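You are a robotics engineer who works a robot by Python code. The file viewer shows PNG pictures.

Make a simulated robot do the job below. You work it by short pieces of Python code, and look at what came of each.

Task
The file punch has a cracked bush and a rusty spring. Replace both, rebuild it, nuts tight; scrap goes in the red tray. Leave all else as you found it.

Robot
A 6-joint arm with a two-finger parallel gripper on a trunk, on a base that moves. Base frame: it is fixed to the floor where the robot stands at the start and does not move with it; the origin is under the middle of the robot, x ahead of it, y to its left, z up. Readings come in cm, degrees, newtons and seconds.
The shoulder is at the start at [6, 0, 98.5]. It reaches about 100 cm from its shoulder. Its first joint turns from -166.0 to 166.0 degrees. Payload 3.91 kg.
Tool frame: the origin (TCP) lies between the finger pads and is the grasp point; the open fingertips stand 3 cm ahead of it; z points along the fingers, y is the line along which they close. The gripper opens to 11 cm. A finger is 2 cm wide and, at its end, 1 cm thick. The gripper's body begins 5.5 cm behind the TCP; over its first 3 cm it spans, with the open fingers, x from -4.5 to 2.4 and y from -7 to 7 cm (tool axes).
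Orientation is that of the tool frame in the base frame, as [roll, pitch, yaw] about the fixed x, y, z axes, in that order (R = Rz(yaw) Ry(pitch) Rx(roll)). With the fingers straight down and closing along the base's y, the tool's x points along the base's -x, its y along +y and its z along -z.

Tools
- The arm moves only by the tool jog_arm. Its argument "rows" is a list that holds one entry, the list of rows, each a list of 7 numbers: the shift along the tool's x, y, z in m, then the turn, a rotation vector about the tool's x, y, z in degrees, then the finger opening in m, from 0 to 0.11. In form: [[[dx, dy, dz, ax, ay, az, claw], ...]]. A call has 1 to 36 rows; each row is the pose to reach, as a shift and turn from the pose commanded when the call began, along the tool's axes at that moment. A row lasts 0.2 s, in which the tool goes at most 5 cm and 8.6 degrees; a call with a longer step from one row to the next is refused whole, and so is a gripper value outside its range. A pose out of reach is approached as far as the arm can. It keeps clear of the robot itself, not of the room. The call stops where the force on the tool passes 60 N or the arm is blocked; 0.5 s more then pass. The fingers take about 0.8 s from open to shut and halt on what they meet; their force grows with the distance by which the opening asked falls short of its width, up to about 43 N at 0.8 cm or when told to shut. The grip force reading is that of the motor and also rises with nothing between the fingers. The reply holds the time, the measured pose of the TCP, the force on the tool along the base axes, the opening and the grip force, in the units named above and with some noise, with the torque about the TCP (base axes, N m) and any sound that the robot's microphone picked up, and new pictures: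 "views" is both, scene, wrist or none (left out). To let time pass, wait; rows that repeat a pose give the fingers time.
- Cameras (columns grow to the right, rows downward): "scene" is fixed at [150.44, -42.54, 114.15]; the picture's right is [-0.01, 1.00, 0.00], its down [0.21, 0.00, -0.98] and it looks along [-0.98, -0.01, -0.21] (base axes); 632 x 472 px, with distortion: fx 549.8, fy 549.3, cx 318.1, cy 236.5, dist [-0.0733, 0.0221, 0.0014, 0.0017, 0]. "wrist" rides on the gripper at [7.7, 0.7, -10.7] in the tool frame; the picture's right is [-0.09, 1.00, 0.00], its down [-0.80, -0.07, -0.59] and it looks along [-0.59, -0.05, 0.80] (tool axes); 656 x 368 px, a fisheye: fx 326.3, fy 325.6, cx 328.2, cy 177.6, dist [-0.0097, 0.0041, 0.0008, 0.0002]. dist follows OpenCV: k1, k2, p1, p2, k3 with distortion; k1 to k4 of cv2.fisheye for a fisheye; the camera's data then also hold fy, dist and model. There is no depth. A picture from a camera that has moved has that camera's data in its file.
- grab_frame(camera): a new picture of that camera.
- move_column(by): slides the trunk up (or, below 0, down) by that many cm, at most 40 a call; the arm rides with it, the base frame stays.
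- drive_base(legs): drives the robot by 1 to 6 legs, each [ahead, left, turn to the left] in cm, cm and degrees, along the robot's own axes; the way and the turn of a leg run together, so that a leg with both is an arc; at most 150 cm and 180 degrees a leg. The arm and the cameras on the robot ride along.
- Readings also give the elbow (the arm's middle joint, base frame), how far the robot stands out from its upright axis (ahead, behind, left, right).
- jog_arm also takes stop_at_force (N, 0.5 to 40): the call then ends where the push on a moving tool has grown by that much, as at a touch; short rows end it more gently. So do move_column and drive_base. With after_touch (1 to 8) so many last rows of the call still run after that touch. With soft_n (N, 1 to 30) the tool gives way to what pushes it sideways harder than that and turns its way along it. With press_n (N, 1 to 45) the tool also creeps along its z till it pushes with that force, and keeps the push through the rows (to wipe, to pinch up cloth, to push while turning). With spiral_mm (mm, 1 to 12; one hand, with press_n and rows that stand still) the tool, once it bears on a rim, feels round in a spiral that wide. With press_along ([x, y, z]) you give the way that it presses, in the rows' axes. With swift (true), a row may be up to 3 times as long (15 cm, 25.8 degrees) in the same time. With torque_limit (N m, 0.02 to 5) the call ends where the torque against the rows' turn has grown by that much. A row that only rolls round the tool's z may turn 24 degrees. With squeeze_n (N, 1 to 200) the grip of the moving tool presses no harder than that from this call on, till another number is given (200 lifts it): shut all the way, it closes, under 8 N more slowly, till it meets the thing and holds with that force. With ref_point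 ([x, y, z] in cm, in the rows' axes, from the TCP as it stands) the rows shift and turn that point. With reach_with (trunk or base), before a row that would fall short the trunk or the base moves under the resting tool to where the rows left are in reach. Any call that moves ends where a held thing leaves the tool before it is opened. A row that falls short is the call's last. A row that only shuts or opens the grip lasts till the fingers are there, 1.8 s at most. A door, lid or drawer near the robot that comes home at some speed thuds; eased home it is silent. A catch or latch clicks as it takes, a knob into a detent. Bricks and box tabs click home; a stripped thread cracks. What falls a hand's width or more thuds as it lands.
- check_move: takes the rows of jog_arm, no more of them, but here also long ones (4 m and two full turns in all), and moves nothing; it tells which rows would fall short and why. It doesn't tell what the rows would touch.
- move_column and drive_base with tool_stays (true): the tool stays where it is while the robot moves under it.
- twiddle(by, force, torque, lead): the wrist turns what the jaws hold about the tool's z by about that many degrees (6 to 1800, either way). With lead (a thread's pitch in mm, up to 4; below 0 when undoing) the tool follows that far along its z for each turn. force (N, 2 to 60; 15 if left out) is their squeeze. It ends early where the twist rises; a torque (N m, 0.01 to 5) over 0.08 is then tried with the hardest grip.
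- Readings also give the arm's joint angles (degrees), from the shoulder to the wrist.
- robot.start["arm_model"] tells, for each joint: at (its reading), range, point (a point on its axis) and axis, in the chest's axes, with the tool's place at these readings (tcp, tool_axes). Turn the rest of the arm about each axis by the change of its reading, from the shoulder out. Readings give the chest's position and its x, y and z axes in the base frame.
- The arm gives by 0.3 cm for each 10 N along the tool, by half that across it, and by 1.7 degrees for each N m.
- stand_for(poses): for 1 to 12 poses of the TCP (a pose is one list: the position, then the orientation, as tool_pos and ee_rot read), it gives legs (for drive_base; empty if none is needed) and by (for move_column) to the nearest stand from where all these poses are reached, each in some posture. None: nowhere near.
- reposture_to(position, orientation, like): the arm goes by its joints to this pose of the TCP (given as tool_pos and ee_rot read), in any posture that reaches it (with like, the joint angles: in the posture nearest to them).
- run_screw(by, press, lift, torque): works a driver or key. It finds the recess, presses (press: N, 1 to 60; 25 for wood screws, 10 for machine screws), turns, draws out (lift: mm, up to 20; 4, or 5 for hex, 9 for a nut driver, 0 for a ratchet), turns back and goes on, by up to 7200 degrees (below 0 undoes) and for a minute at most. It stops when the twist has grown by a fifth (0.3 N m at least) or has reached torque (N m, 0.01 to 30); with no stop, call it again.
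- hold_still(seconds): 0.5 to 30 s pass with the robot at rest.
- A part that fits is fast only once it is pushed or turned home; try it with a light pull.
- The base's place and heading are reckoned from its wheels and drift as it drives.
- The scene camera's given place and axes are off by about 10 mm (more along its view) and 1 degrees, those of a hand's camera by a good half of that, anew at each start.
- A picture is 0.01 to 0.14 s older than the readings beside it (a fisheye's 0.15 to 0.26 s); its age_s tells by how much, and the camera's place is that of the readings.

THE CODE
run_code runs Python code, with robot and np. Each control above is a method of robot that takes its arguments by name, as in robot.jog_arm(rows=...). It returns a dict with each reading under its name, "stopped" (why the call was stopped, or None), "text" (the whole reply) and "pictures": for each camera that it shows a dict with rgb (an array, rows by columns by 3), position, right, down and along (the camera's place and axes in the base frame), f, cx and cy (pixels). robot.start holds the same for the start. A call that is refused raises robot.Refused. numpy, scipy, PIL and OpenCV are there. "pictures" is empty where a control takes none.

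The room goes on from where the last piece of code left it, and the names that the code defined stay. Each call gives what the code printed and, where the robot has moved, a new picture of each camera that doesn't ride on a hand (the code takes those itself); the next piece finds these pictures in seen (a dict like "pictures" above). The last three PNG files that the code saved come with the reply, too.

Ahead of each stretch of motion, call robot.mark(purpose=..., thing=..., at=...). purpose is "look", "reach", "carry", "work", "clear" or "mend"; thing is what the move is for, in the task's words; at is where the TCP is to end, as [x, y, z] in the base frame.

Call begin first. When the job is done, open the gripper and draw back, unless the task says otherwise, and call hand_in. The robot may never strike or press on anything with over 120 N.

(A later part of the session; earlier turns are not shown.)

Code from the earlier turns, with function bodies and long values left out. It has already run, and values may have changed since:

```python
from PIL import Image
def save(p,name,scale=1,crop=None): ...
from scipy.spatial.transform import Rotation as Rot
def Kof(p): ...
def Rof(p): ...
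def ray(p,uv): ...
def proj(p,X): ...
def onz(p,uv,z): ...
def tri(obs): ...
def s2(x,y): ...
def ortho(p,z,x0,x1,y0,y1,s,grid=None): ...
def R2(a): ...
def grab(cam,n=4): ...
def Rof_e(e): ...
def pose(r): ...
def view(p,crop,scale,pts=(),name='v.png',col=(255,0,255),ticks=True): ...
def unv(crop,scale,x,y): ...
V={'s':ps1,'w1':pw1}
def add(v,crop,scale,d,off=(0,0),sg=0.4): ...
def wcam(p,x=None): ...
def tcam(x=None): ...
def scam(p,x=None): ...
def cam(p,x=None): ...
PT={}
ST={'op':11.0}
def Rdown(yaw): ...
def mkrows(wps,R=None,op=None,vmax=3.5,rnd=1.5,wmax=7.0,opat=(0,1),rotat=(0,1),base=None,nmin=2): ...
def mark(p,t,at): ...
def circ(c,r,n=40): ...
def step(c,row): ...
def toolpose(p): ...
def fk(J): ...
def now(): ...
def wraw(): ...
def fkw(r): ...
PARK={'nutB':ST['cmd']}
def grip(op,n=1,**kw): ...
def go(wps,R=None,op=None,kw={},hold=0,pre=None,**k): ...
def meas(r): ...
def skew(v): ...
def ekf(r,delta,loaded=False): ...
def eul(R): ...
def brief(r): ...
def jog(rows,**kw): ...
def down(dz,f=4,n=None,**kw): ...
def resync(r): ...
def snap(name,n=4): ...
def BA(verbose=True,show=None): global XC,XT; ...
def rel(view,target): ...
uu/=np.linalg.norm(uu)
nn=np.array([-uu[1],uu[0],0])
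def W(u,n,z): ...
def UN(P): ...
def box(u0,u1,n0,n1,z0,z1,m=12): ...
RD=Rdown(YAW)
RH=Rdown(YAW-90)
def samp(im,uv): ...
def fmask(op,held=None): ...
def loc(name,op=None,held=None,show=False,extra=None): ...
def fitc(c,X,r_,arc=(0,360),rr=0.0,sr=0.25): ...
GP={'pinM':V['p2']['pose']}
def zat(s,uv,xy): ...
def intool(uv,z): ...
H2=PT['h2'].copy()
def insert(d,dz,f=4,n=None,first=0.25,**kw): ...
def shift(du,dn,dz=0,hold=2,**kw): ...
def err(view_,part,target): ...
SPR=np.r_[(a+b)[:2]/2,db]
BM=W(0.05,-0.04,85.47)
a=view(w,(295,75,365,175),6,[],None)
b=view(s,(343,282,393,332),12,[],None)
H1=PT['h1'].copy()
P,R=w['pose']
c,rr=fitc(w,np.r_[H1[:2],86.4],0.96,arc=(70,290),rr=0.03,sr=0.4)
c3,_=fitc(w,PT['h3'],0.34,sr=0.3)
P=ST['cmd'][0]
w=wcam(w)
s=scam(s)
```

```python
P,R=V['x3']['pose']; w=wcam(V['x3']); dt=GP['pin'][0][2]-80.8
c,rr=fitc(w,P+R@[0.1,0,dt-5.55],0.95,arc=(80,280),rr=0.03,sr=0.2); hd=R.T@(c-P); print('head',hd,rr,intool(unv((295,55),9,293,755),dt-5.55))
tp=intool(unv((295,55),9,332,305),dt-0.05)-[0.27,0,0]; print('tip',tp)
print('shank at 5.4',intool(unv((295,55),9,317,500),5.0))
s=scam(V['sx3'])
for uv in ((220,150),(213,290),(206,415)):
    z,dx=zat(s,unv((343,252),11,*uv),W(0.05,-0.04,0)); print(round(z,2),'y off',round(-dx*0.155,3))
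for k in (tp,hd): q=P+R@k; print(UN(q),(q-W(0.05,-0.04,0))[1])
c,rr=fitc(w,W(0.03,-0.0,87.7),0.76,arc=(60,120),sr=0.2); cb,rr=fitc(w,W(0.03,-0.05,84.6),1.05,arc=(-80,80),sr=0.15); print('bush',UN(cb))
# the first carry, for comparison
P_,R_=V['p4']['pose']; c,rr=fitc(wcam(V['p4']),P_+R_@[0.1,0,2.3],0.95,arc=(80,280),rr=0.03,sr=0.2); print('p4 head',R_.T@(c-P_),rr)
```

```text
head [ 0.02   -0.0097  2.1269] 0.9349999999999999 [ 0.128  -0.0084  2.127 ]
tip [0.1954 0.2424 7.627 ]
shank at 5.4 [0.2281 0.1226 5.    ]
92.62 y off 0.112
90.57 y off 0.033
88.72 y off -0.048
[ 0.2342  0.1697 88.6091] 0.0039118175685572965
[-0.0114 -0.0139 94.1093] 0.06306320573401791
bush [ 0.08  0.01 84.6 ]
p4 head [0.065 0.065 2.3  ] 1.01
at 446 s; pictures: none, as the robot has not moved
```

```python
TIP=np.array([0.14,0.24,7.68]); BM=W(0.07,-0.02,85.47)
def aim(view_,part,target,dR=None,n=3,hold=2,gain=1.0,**kw):
    P,R=V[view_]['pose']; Pc,Rc=ST['cmd']; e=np.array(target)-(P+R@part); e[:2]*=gain
    rv=np.zeros(3) if dR is None else np.array(dR,float); rows=[]
    for t in np.arange(1,n+1)/n:
        t=t*t*(3-2*t); Q=Rot.from_rotvec(np.radians(rv*t)).as_matrix(); d=Rc.T@e*t+part-Q@part
        rows.append([*map(float,d/100),*map(float,rv*t),ST['op']/100])
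    return jog(rows+[rows[-1]]*hold,**kw)
aim('x3',TIP,W(0.03,0.0,88.05),dR=[2.6,0,0],hold=3)
w,s=snap('x4'); loc('x4',held=(1.1,2,7.8)); e=err('x4',TIP,BM); w=wcam(w)
a=view(w,(295,60,365,160),8,list(proj(tcam(),circ(TIP,0.3,12))),None)
s=scam(s); b=view(s,(343,252,393,332),10,[proj(s,np.r_[BM[:2],z]) for z in (85.47,87.8,88.5,91,93)],None); Image.fromarray(np.hstack([a,b])).save('a.png')
```

```text
t 447.5 cmd [ 66.13 -35.89  95.79] [-177.39    0.     42.06] meas [ 66.15 -35.94  95.76] [-177.28   -0.05   41.86] 
   {'force': [-0.2, -0.2, 0.3], 'moment': [0.01, 0.03, -0.02], 'opening': 1.88, 'grip_force': 15.9} J [18.2, 36.8, 0.0, 78.7, -2.9, 64.0, -11.3] trunk [-40.0, 14.0] stop: None {'mean force': [0.05, -0.08, -0.53]}
x4 loc [ 0.31 -0.16 95.67] [-177.32   -0.2    41.88] d [-0.02 -0.12 -0.1   0.13 -0.12 -0.08] n 181 med 0.2
err u,n,z -0.12 -0.02 -2.52
at 448 s; pictures: scene, a.png
```

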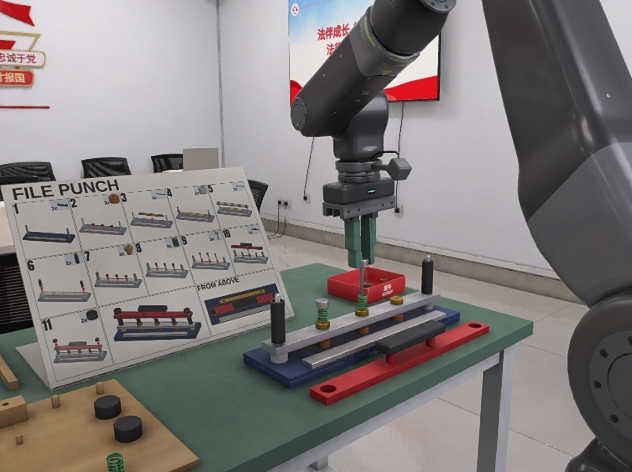

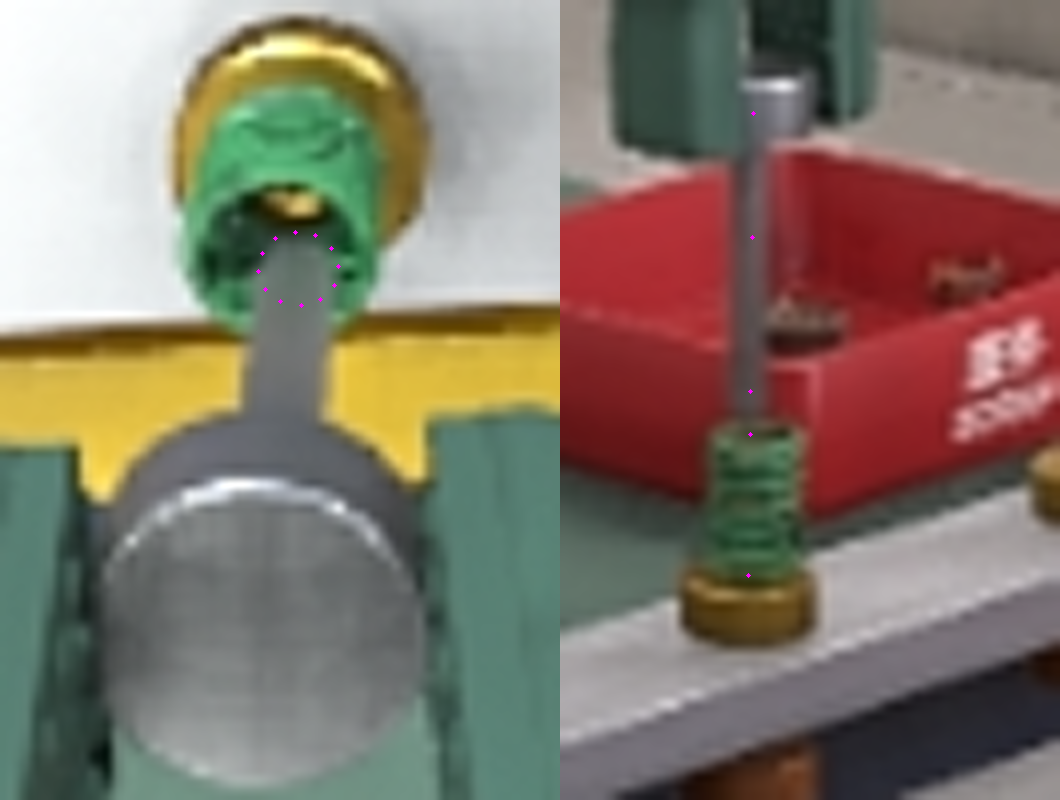

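```python
r=insert(-0.11*uu+0.0*nn,5.3,f=4,n=17,first=0.03)
w,s=snap('x5'); loc('x5',held=(1.1,2,7.8)); e=err('x5',TIP,BM); w=wcam(w)
a=view(w,(295,60,365,160),8,[],None)
s=scam(s); b=view(s,(343,252,393,332),10,[proj(s,np.r_[BM[:2],z]) for z in (85.47,87.8,88.85)],None); Image.fromarray(np.hstack([a,b])).save('a.png')
```

```text
t 451.8 cmd [ 66.06 -35.83  90.95] [-177.38    0.     42.05] meas [ 66.06 -35.86  90.95] [-177.3    -0.02   41.83] 
   {'force': [-0.5, 0.6, -0.3], 'moment': [0.04, 0.05, -0.02], 'opening': 1.87, 'grip_force': 16.0} J [18.3, 40.6, 0.0, 81.4, -3.1, 57.4, -11.0] trunk [-40.0, 14.0] stop: stopped in row 18: the force on the tool changed by as much as was asked; the commanded pose now lies on the row's line, as far along as the tool got {}
x5 loc [ 0.17 -0.15 90.79] [-177.36   -0.16   41.87] d [-0.02 -0.08 -0.16  0.08 -0.13 -0.07] n 193 med 0.19
err u,n,z 0.01 -0.03 2.37
at 452 s; pictures: scene, a.png
```

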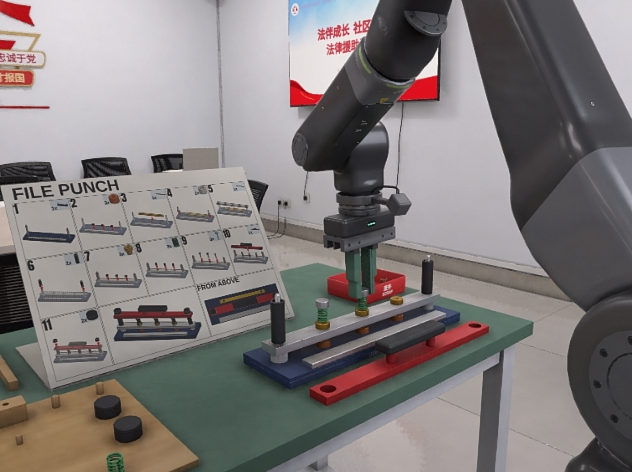

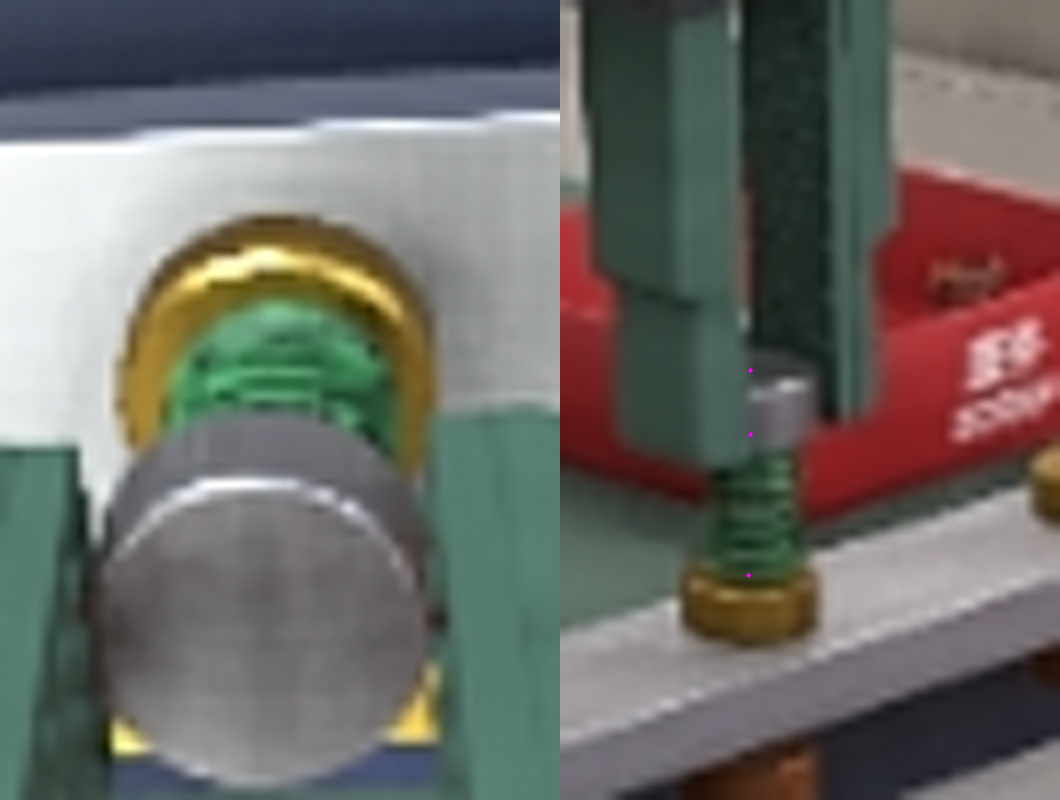

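```python
NS=onz(scam(V['s']),unv((0,370),9,1030,783),83.05); NS2=onz(wcam(V['w1']),unv((490,70),7,480,283),83.05); print(UN(NS),UN(NS2))
NS=(NS+NS2)/2
P=ST['cmd'][0]
mark('clear','middle punch pin',P+[0,0,4])
grip(3.2)
mark('reach','new spring',np.r_[NS[:2],84.7])
go([P+[0,0,7],W(14,3,98),W(36,8.5,96),np.r_[NS[:2],92.5],np.r_[NS[:2],87.6]],RD,3.2,vmax=3.6,hold=3,rnd=1.3,rotat=(0.12,0.6))
w,s=snap('y1'); w=wcam(w); P,R=w['pose']
c,rr=fitc(w,np.r_[NS[:2],83.05],0.75,arc=(80,280),rr=0.03,sr=0.45); print(UN(c),rr,R.T@(c-P))
view(w,(290,70,370,150),6,proj(w,circ(c,rr,20)),'a.png'); view(s,(305,278,415,338),8,[],'b.png')
```

```text
[43.7175  9.3648 83.05  ] [43.6626  9.4335 83.05  ]
t 452.5 cmd [ 66.06 -35.84  90.96] [-177.38   -0.     42.04] meas [ 66.05 -35.88  90.98] [-177.34   -0.07   41.83] 
   {'force': [-0.3, -0.2, 0.1], 'moment': [0.03, 0.0, -0.01], 'opening': 3.16, 'grip_force': 0.0} J [18.3, 40.6, 0.0, 81.3, -3.1, 57.5, -11.0] trunk [-40.0, 14.0] stop: None {'mean force': [0.21, -0.21, 0.04]}
t 458.6 cmd [102.24 -61.83  87.51] [-180.      0.01   42.09] meas [102.23 -61.83  87.48] [179.96   0.19  42.08] 
   {'force': [0.1, -0.1, -0.4], 'moment': [-0.01, 0.03, 0.02], 'opening': 3.16, 'grip_force': 0.0} J [-33.9, 38.2, 0.0, 93.0, -0.1, 48.6, 39.4] trunk [-40.0, 14.0] stop: None {'mean force': [-0.07, 0.1, 0.46]}
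[43.7201  9.4391 83.05  ] 0.75 [0.1037 0.0632 4.4441]
at 459 s; pictures: scene, a.png, b.png
```

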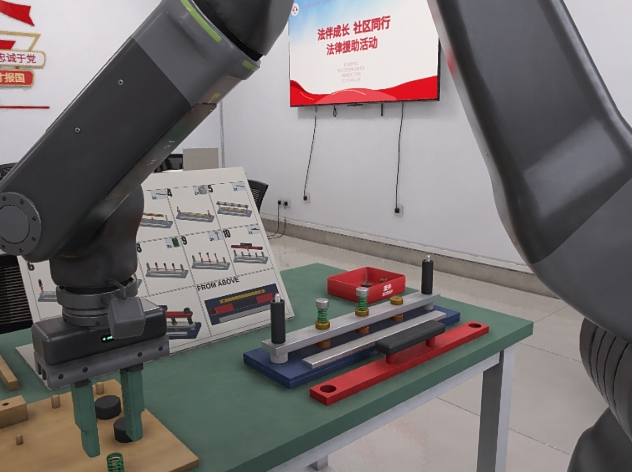

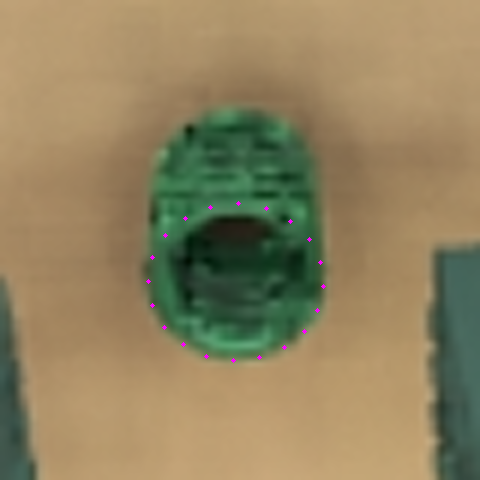

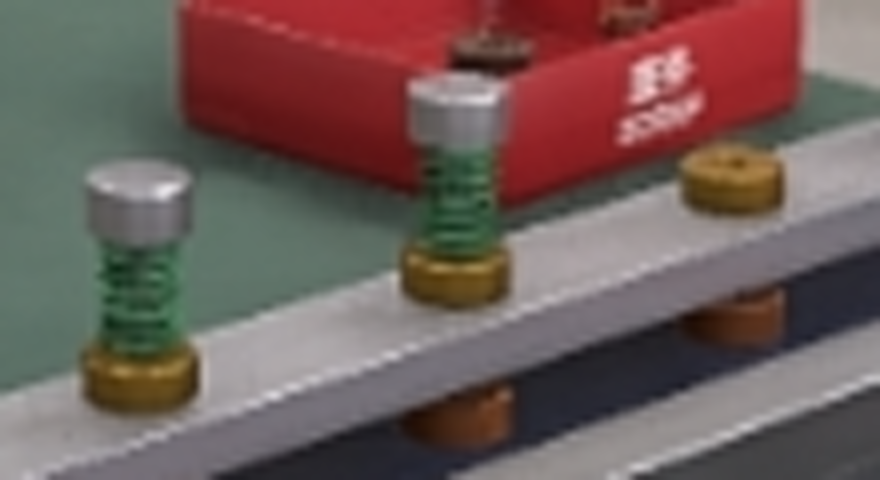

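```python
go([ST['cmd'][0]+0.08*uu+0.05*nn+[0,0,84.7-P[2]]],None,3.0,vmax=1.5)
grip(0,1,squeeze_n=8)
w,s=snap('y2'); GP['spr']=V['y2']['pose']
BAa=W(-8.27,-0.04,85.47)
mark('carry','new spring',np.r_[BAa[:2],89.4])
P=ST['cmd'][0]
go([P+[0,0,9],W(32,7,98),W(10,3,98.5),W(-8.22,-0.04,97),W(-8.22,-0.04,90.7)],RD,0,vmax=3.8,hold=3,rnd=1.2)
w,s=snap('y3'); loc('y3',held=(0.9,1.5,4.1)); w=wcam(w)
cb,rr=fitc(w,W(-8.27,-0.04,84.6),1.05,arc=(-80,80),sr=0.2); print(UN(cb))
view(w,(295,75,365,175),8,proj(w,circ(BAa,0.38,20)),'a.png')
s=scam(s); view(s,(378,270,418,320),12,[proj(s,BAa)],'b.png')
```

```text
t 459.7 cmd [102.35 -61.9   84.63] [-179.99    0.02   42.09] meas [102.38 -61.95  84.54] [-179.87    0.09   42.09] 
   {'force': [-0.2, 0.3, 0.8], 'moment': [0.0, 0.01, 0.0], 'opening': 3.03, 'grip_force': 0.0} J [-34.2, 41.4, 0.0, 93.8, -0.2, 44.7, 39.7] trunk [-40.0, 14.0] stop: None {}
t 461.5 cmd [102.36 -61.92  84.62] [-179.99    0.02   42.08] meas [102.37 -61.97  84.6 ] [-179.96    0.14   42.06] 
   {'force': [-0.2, 0.0, 0.0], 'moment': [0.0, -0.01, -0.02], 'opening': 1.5, 'grip_force': 11.7} J [-34.2, 41.3, 0.0, 93.8, -0.2, 44.7, 39.7] trunk [-40.0, 14.0] stop: None {'mean force': [-0.09, -0.26, 0.07]}
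t 468.0 cmd [ 60.55 -29.77  90.58] [180.     0.01  42.09] meas [ 60.56 -29.8   90.56] [-179.98    0.11   42.  ] 
   {'force': [-0.7, 1.0, -0.1], 'moment': [0.01, -0.02, 0.01], 'opening': 1.5, 'grip_force': 9.5} J [27.6, 44.8, 0.0, 73.4, 0.0, 61.6, -22.1] trunk [-40.0, 14.0] stop: None {'mean force': [0.05, -0.06, 0.13]}
y3 loc [-8.23 -0.16 90.51] [179.99  -0.08  42.06] d [-0.16  0.09 -0.07  0.08 -0.11  0.02] n 186 med 0.19
[-8.27  -0.005 84.6  ]
at 468 s; pictures: scene, a.png, b.png
```

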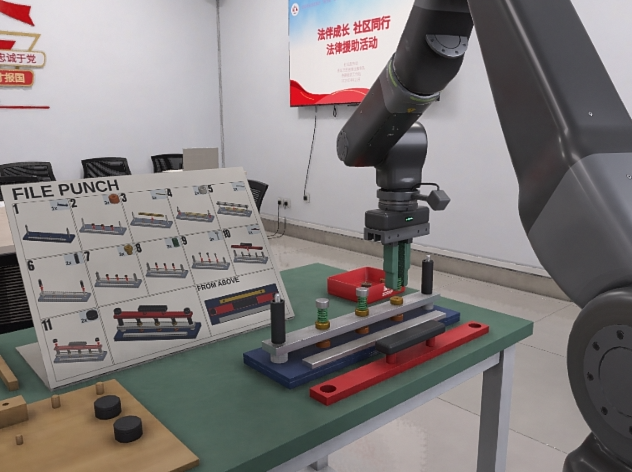

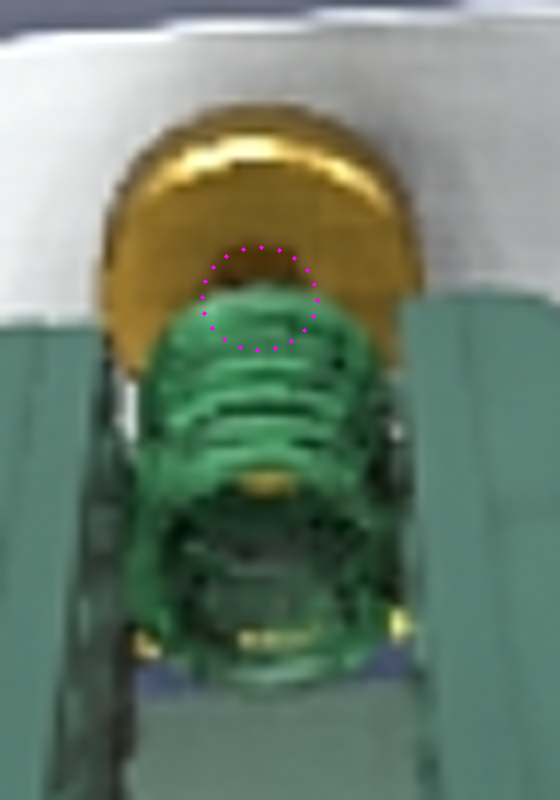

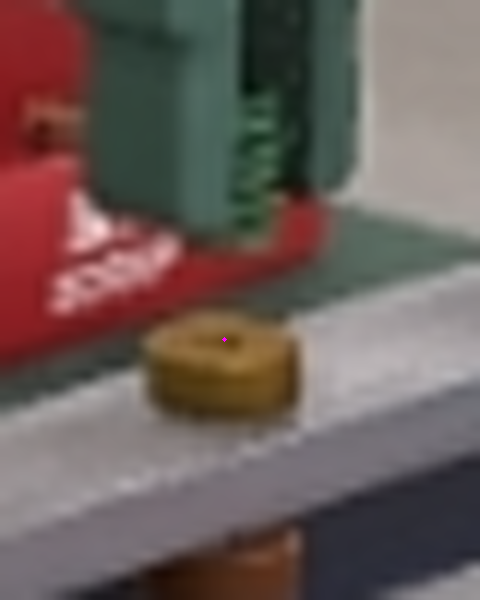

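```python
db=GP['spr'][0][2]-80.78
a=intool(unv((295,75),8,263,283),db-0.08)-[0.76,0,0]; b=intool(unv((295,75),8,265,696),db-2.3)+[0.76,0,0]; print(a,b)
SPR=np.r_[(a+b)[:2]/2+[0.1,0],db]
e=err('y3',SPR,BAa)
shift(e@uu-0.11,e@nn,-0.85,hold=3)
w,s=snap('y4'); loc('y4',held=(0.9,1.5,4.1)); e=err('y4',SPR,BAa)
view(w,(295,75,365,175),6,[],'a.png')
```

```text
[0.0497 0.0509 3.7505] [ 0.0268 -0.0463  1.5305]
err u,n,z -0.04 -0.02 -1.21
t 468.9 cmd [ 60.46 -29.71  89.74] [180.     0.01  42.09] meas [ 60.49 -29.74  89.74] [-179.95    0.05   42.05] 
   {'force': [-0.6, -0.6, 0.3], 'moment': [0.0, -0.03, -0.02], 'opening': 1.5, 'grip_force': 8.7} J [27.6, 45.6, 0.0, 73.6, 0.0, 60.7, -22.2] trunk [-40.0, 14.0] stop: None {'mean force': [-0.25, -0.2, -0.2]}
y4 loc [-8.17 -0.26 89.62] [179.93  -0.16  42.06] d [-0.11 -0.09 -0.11  0.05 -0.2  -0.01] n 176 med 0.2
err u,n,z -0.11 0.07 -0.32
at 469 s; pictures: scene, a.png
```

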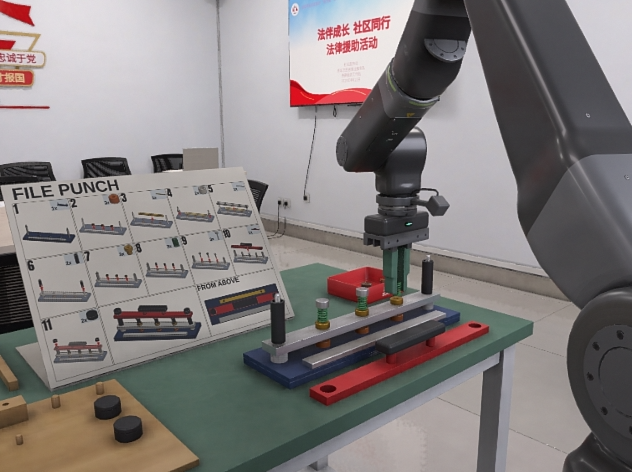

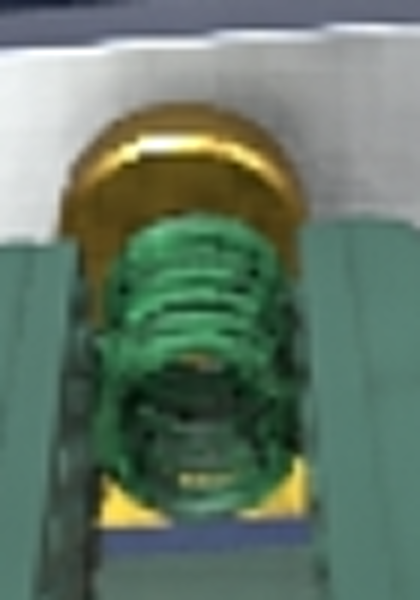

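```python
r=insert(-0.11*uu+0.09*nn,0.9,f=3,n=7,first=0.03)
w,s=snap('y5'); loc('y5',held=(0.9,1.5,4.1)); e=err('y5',SPR,BAa)
a=view(w,(295,75,365,175),6,[],None); b=view(s,(378,270,418,320),12,[],None); Image.fromarray(np.hstack([a,b])).save('a.png')
```

```text
t 470.9 cmd [ 60.47 -29.52  89.21] [-180.      0.01   42.08] meas [ 60.48 -29.43  89.2 ] [-179.94    0.12   42.04] 
   {'force': [-0.2, 0.3, -0.4], 'moment': [0.03, 0.03, 0.01], 'opening': 1.5, 'grip_force': 9.7} J [27.9, 45.9, 0.0, 74.0, 0.0, 59.9, -22.5] trunk [-40.0, 14.0] stop: stopped in row 8: the force on the tool changed by as much as was asked; the commanded pose now lies on the row's line, as far along as the tool got {}
y5 loc [-8.4  -0.02 89.07] [179.88  -0.06  42.08] d [-0.08 -0.   -0.14 -0.02 -0.2   0.02] n 179 med 0.19
err u,n,z 0.12 -0.16 0.23
at 471 s; pictures: scene, a.png
```

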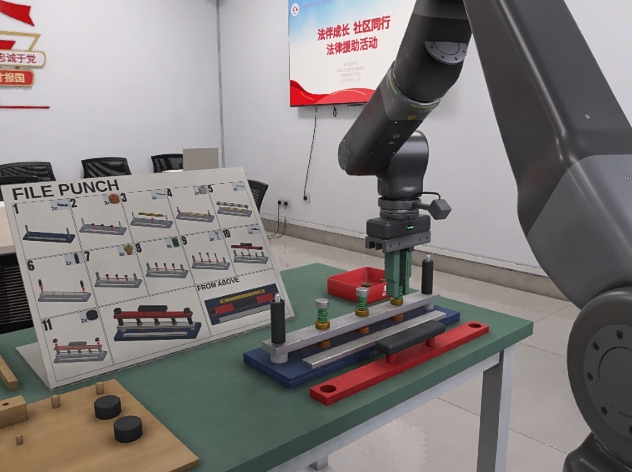

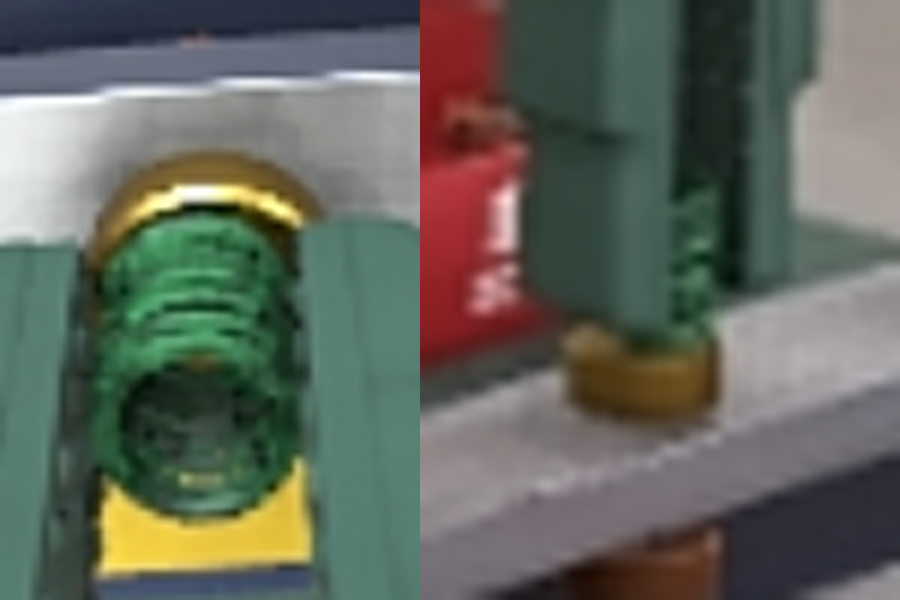

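```python
shift(0.05,-0.16,0.04,hold=3)
w,s=snap('y6'); loc('y6',held=(0.9,1.5,4.1)); e=err('y6',SPR,BAa)
a=view(w,(295,75,365,175),6,[],None); b=view(s,(378,270,418,320),12,[proj(scam(s),BAa)],None); Image.fromarray(np.hstack([a,b])).save('a.png')
```

```text
t 471.8 cmd [ 60.36 -29.63  89.22] [-179.99    0.02   42.08] meas [ 60.31 -29.52  89.19] [-179.93    0.1    42.02] 
   {'force': [0.3, 0.1, -0.1], 'moment': [0.0, -0.01, 0.03], 'opening': 1.5, 'grip_force': 9.2} J [27.8, 46.1, 0.0, 73.7, 0.0, 60.0, -22.4] trunk [-40.0, 14.0] stop: None {'mean force': [0.1, -0.25, -0.12]}
y6 loc [-8.39 -0.17 89.09] [180.    -0.1   42.03] d [-0.05 -0.01 -0.12  0.08 -0.14 -0.02] n 178 med 0.19
err u,n,z 0.12 -0.02 0.21
at 472 s; pictures: scene, a.png
```

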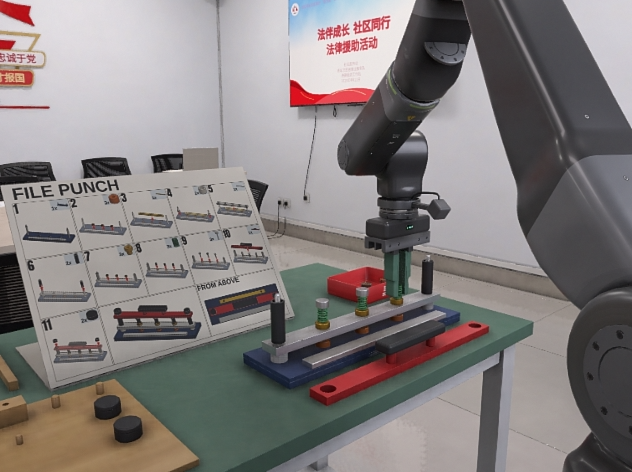

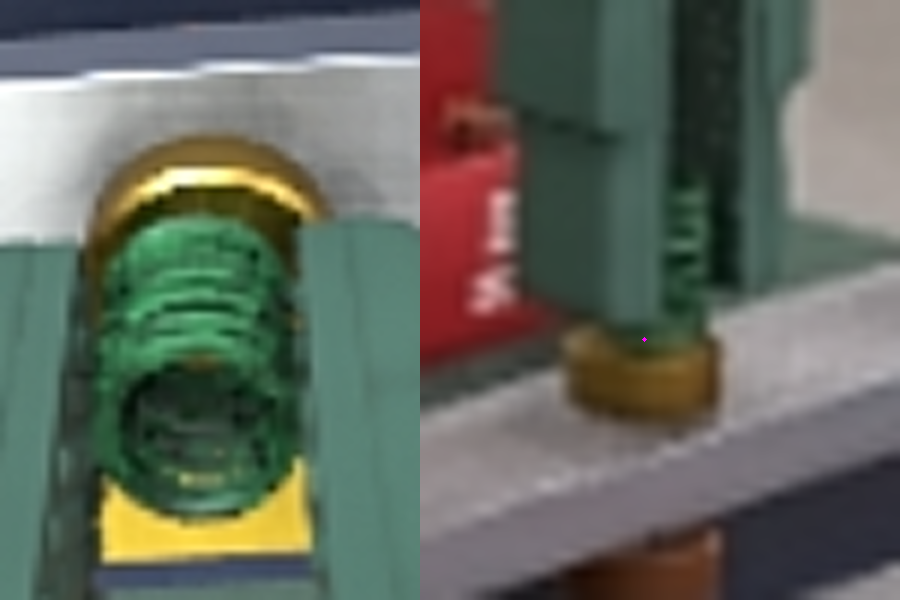

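```python
P=ST['cmd'][0]
mark('clear','new spring',P+[0,0,4])
grip(3.0)
mark('reach','far punch pin',np.r_[H2[:2],88.5])
go([P+[0,0,8.8],W(12,-2.5,98.5),W(47,-8.5,97),np.r_[H2[:2],95],np.r_[H2[:2],91.0]],RD,3.2,vmax=4.0,hold=3,rnd=1.3,opat=(0.15,0.5))
w,s=snap('z1'); w=wcam(w); P,R=w['pose']
c,rr=fitc(w,np.r_[H2[:2],86.4],0.96,arc=(70,290),rr=0.03,sr=0.4); print(UN(c),rr,R.T@(c-P))
c3,_=fitc(w,PT['h3'],0.34,sr=0.3); c1,_=fitc(w,PT['h1'],0.34,sr=0.3); print('h2 in tool',R.T@((c3+c1)/2-P))
view(w,(290,70,370,150),6,list(proj(w,circ(c,rr,20)))+[proj(w,(c3+c1)/2)],'a.png'); view(s,(305,278,415,338),8,[],'b.png')
```

```text
t 472.6 cmd [ 60.35 -29.6   89.22] [-179.99    0.02   42.07] meas [ 60.29 -29.5   89.21] [-179.96    0.01   41.96] 
   {'force': [-1.1, -0.8, 0.3], 'moment': [-0.03, -0.02, 0.0], 'opening': 3.03, 'grip_force': 0.0} J [27.9, 46.1, 0.0, 73.6, 0.0, 60.2, -22.4] trunk [-40.0, 14.0] stop: None {'mean force': [0.15, 0.04, -0.37]}
t 479.4 cmd [ 96.04 -82.68  91.12] [179.99   0.    42.08] meas [ 96.05 -82.65  91.14] [179.94   0.06  41.84] 
   {'force': [-0.2, -0.4, 1.2], 'moment': [-0.01, -0.02, 0.0], 'opening': 3.11, 'grip_force': 0.0} J [-31.4, 59.2, 0.0, 44.2, 0.0, 76.5, 37.0] trunk [-40.0, 14.0] stop: None {'mean force': [-0.04, -0.05, 0.05]}
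[54.9387 -9.3531 86.4   ] 0.98 [-0.1372 -0.0306  4.7297]
h2 in tool [-0.0596 -0.0326  8.1092]
at 479 s; pictures: scene, a.png, b.png
```

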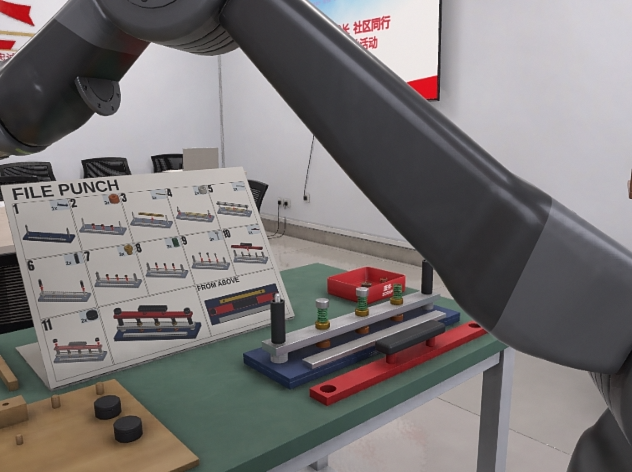

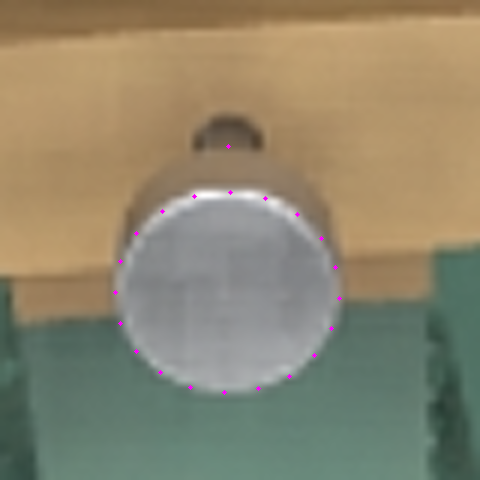

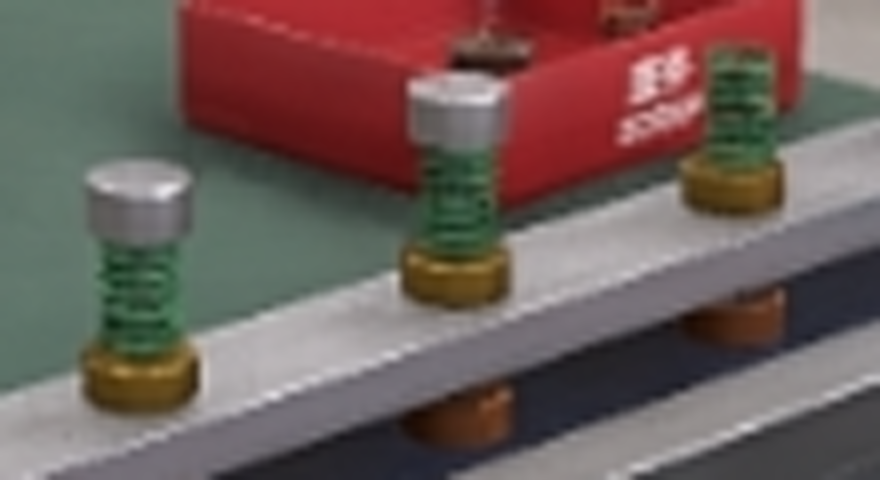

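```python
go([ST['cmd'][0]+0.03*uu-0.10*nn+[0,0,88.5-P[2]]],None,3.0,vmax=1.4)
grip(0,1,squeeze_n=18)
w,s=snap('z2'); GP['pin']=V['z2']['pose']
mark('carry','far punch pin',W(-8.27,-0.04,91.0))
P=ST['cmd'][0]
go([P+[0,0,9],W(45,-8,101),W(10,-2,101.5),W(-8.3,-0.04,100.5),W(-8.3,-0.04,96.3)],RD,0,vmax=3.6,hold=0,rnd=1.2) if 0 else None
rows=mkrows([P+[0,0,9],W(45,-8,101),W(10,-2,101.5),W(-8.3,-0.04,100.5),W(-8.3,-0.04,96.3)],RD,0,vmax=3.9,rnd=1.2); print(len(rows))
jog(rows+[rows[-1]]*min(3,36-len(rows)))
w,s=snap('z3'); loc('z3',held=(1.1,2,7.8)); w=wcam(w)
view(w,(295,55,365,165),9,list(proj(w,circ(np.r_[BAa[:2],87.75],0.76,20)))+list(proj(tcam(),circ([0,0,7.75],0.3,12))),'a.png')
s=scam(s); view(s,(378,240,418,320),11,[proj(s,np.r_[BAa[:2],z]) for z in (85.47,87.8,88.7,90.5,92.5)],'b.png')
```

```text
t 480.9 cmd [ 96.02 -82.86  88.59] [179.98   0.02  42.09] meas [ 96.06 -82.96  88.69] [179.81   0.19  42.25] 
   {'force': [-0.6, -0.4, -0.3], 'moment': [0.01, -0.02, 0.03], 'opening': 3.11, 'grip_force': 0.1} J [-31.4, 60.9, 0.0, 44.8, 0.1, 73.9, 36.6] trunk [-40.0, 14.0] stop: None {}
t 482.0 cmd [ 96.02 -82.92  88.62] [179.98   0.01  42.1 ] meas [ 96.02 -83.04  88.67] [-179.92   -0.02   42.24] 
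   {'force': [0.2, -0.7, 1.1], 'moment': [0.02, -0.02, -0.01], 'opening': 1.85, 'grip_force': 16.3} J [-31.5, 61.2, 0.0, 44.2, 0.0, 74.5, 36.7] trunk [-40.0, 14.0] stop: None {'mean force': [0.02, -0.06, -0.17]}
28
t 489.0 cmd [ 60.42 -29.39  96.1 ] [180.   -0.   42.1] meas [ 60.41 -29.37  96.08] [-179.95   -0.04   42.24] 
   {'force': [0.4, -0.8, -0.4], 'moment': [-0.02, 0.01, -0.01], 'opening': 1.85, 'grip_force': 15.6} J [27.9, 41.0, 0.0, 70.2, 0.0, 68.8, -22.7] trunk [-40.0, 14.0] stop: None {'mean force': [0.12, -0.07, -0.43]}
z3 loc [-8.58 -0.1  95.99] [179.93  -0.16  42.24] d [-0.2  -0.02 -0.1   0.02 -0.16  0.07] n 183 med 0.19
at 489 s; pictures: scene, a.png, b.png
```

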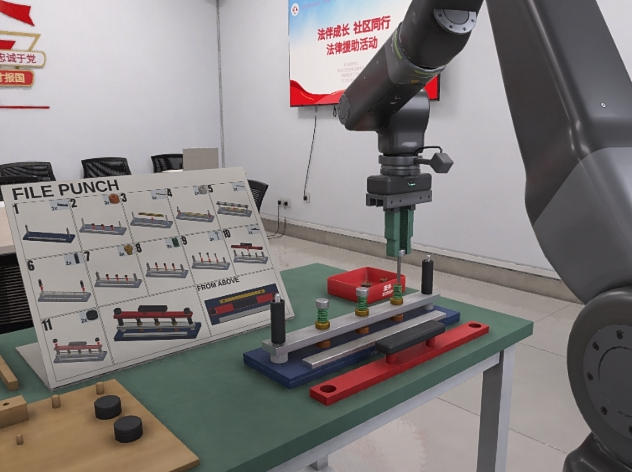

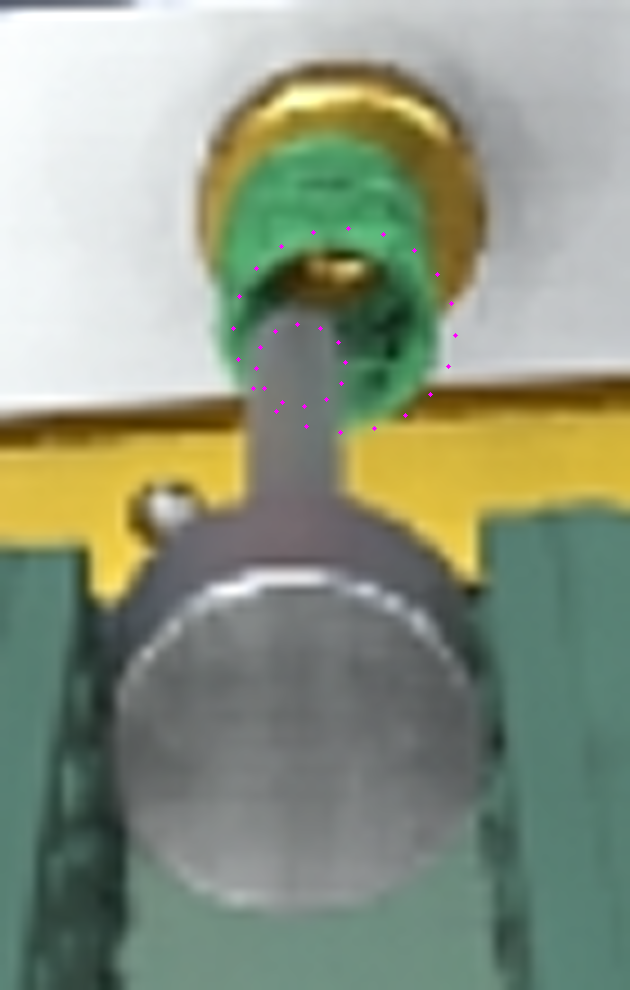

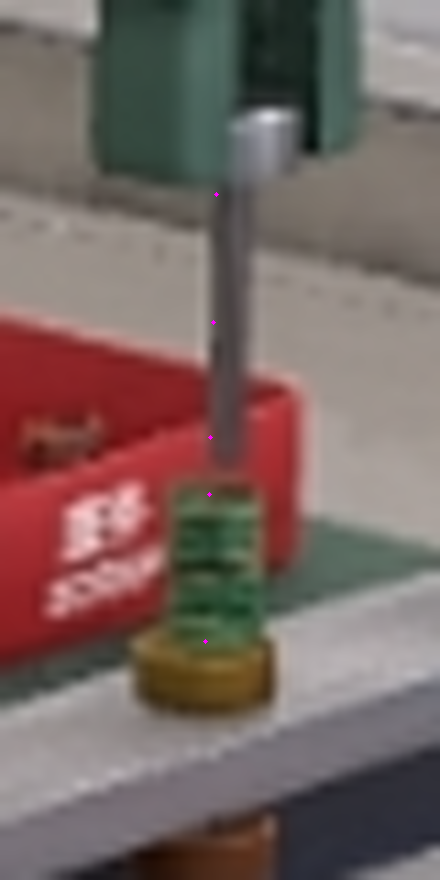

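```python
dt=GP['pin'][0][2]-80.8
tp=intool(unv((295,55),9,293,308),dt-0.05)-[0.27,0,0]; print(tp, intool(unv((295,55),9,296,739),dt-5.55))
TIP=np.r_[tp[0]-0.05,tp[1],dt]
e=err('z3',TIP,BAa)
shift(e@uu-0.15,e@nn,-0.2,hold=3)
w,s=snap('z4'); loc('z4',held=(1.1,2,7.8)); e=err('z4',TIP,BAa); w=wcam(w)
a=view(w,(295,60,365,160),8,list(proj(tcam(),circ(TIP,0.3,12))),None)
s=scam(s); b=view(s,(378,240,418,320),10,[proj(s,np.r_[BAa[:2],z]) for z in (85.47,87.8,88.7,90.5,92.5)],None); Image.fromarray(np.hstack([a,b])).save('a.png')
```

```text
[ 0.1311 -0.0218  7.793 ] [0.1271 0.0057 2.293 ]
err u,n,z 0.32 -0.04 -2.67
t 489.9 cmd [ 60.5  -29.61  95.89] [179.99  -0.    42.1 ] meas [ 60.51 -29.67  95.87] [179.92  -0.03  42.14] 
   {'force': [0.6, 0.0, -0.2], 'moment': [-0.01, 0.0, -0.02], 'opening': 1.85, 'grip_force': 16.4} J [27.7, 41.1, 0.0, 70.4, 0.0, 68.5, -22.4] trunk [-40.0, 14.0] stop: None {'mean force': [0.4, -0.12, -0.23]}
z4 loc [-8.16 -0.08 95.78] [179.97  -0.11  42.25] d [ 0.   -0.05 -0.1   0.08 -0.06  0.14] n 182 med 0.2
err u,n,z -0.09 -0.06 -2.47
at 490 s; pictures: scene, a.png
```

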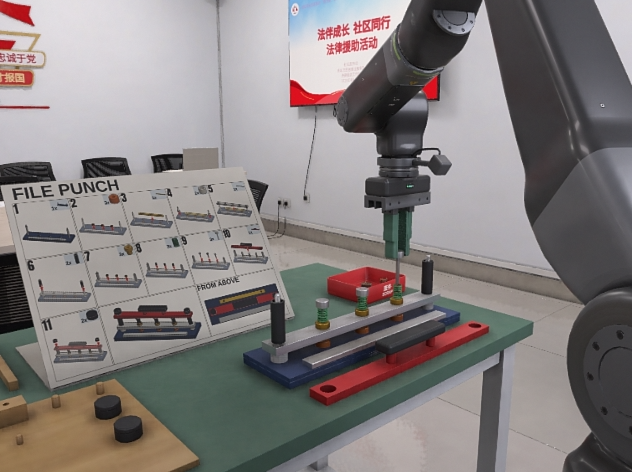

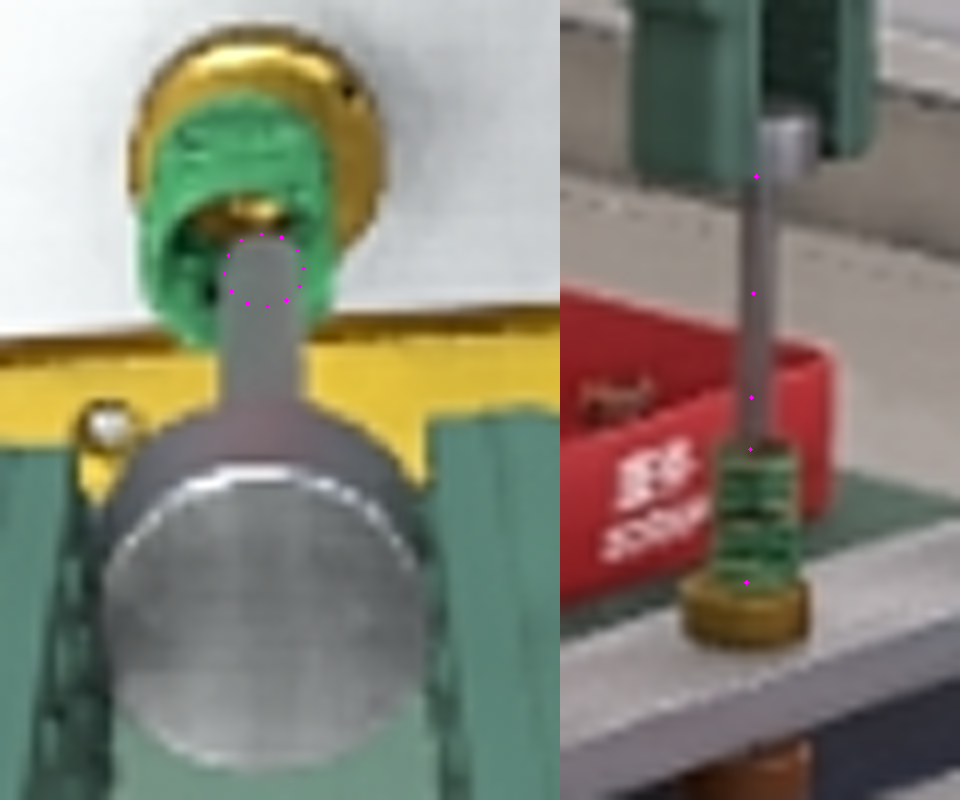

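```python
r=insert(-0.06*uu-0.07*nn,5.3,f=4,n=17,first=0.03)
w,s=snap('z5'); loc('z5',held=(1.1,2,7.8)); e=err('z5',TIP,BAa); w=wcam(w)
a=view(w,(295,60,365,160),8,[],None)
s=scam(s); b=view(s,(378,240,418,320),10,[proj(s,np.r_[BAa[:2],z]) for z in (85.47,87.8,88.85)],None); Image.fromarray(np.hstack([a,b])).save('a.png')
```

```text
t 494.1 cmd [ 60.44 -29.62  91.01] [179.99  -0.01  42.1 ] meas [ 60.49 -29.64  91.01] [179.9   -0.11  42.18] 
   {'force': [0.8, 0.4, 0.7], 'moment': [0.03, -0.02, 0.01], 'opening': 1.85, 'grip_force': 16.3} J [27.7, 44.6, 0.0, 73.0, 0.0, 62.5, -22.4] trunk [-40.0, 14.0] stop: stopped in row 18: the force on the tool changed by as much as was asked; the commanded pose now lies on the row's line, as far along as the tool got {}
z5 loc [-8.22 -0.14 90.93] [179.91  -0.14  42.24] d [-0.04 -0.06 -0.08  0.03 -0.08  0.1 ] n 183 med 0.2
err u,n,z -0.04 -0.0 2.38
at 494 s; pictures: scene, a.png
```

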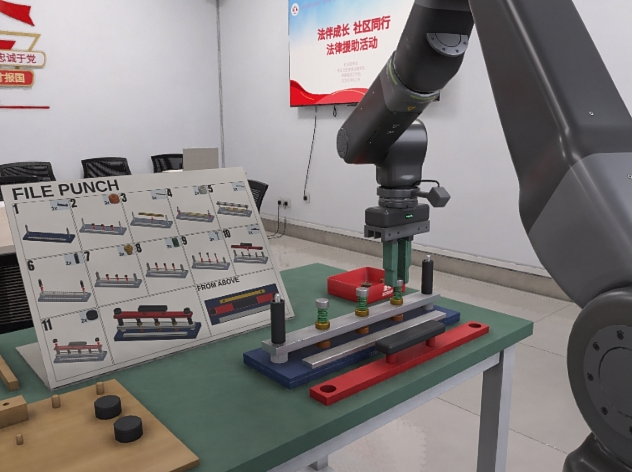

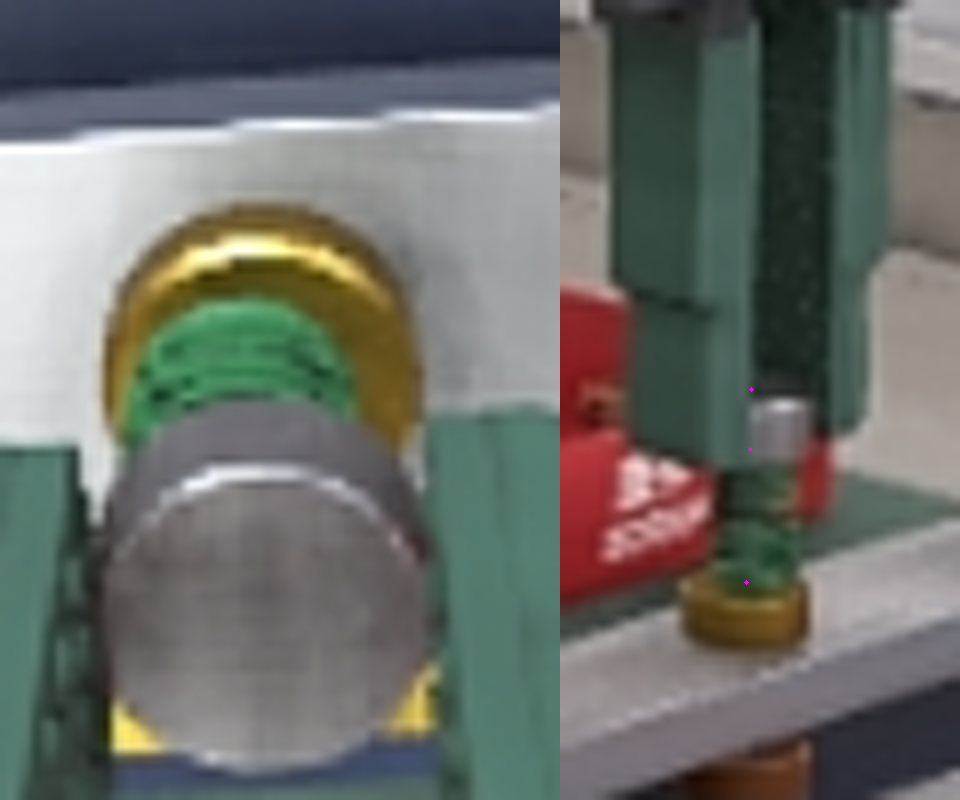

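```python
P=ST['cmd'][0]
mark('clear','far punch pin',P+[0,0,4])
grip(3.2)
PB=PARK['bar'][0].copy()
mark('reach','top bar',PB)
go([P+[0,0,5.5],W(-3,7,96.5),np.r_[PB[:2],94],np.r_[PB[:2],88.6]],RH,4.4,vmax=3.0,hold=3,rotat=(0.14,0.9),opat=(0.2,0.6),wmax=8.3,rnd=1.1)
w,s=snap('k1'); w=wcam(w)
hb=box(-6,6,10-1.5,10+1.5,83.0,84.45,20)
view(w,(130,0,656,230),2.4,list(proj(w,hb)),'a.png'); s=scam(s); view(s,(255,245,455,365),6,[proj(s,W(u,-0.03,88.85)) for u in (-8.27,0.05,8.27)],'b.png')
```

```text
t 494.8 cmd [ 60.46 -29.6   91.02] [179.98  -0.02  42.11] meas [ 60.5  -29.56  91.05] [179.88  -0.16  42.21] 
   {'force': [1.0, -0.4, -0.1], 'moment': [-0.01, 0.0, 0.02], 'opening': 3.28, 'grip_force': 0.1} J [27.8, 44.5, 0.0, 73.1, 0.0, 62.5, -22.5] trunk [-40.0, 14.0] stop: None {'mean force': [0.18, -0.09, 0.15]}
t 499.4 cmd [ 73.43 -29.05  88.64] [-180.     -0.01  -47.92] meas [ 73.48 -29.1   88.69] [179.98  -0.09 -48.01] 
   {'force': [-0.1, -0.5, 0.6], 'moment': [0.0, 0.0, -0.06], 'opening': 4.37, 'grip_force': 0.0} J [22.7, 34.1, 0.0, 97.9, 0.1, 48.0, 72.6] trunk [-40.0, 14.0] stop: None {'mean force': [0.05, -0.04, 0.0]}
at 499 s; pictures: scene, a.png, b.png
```

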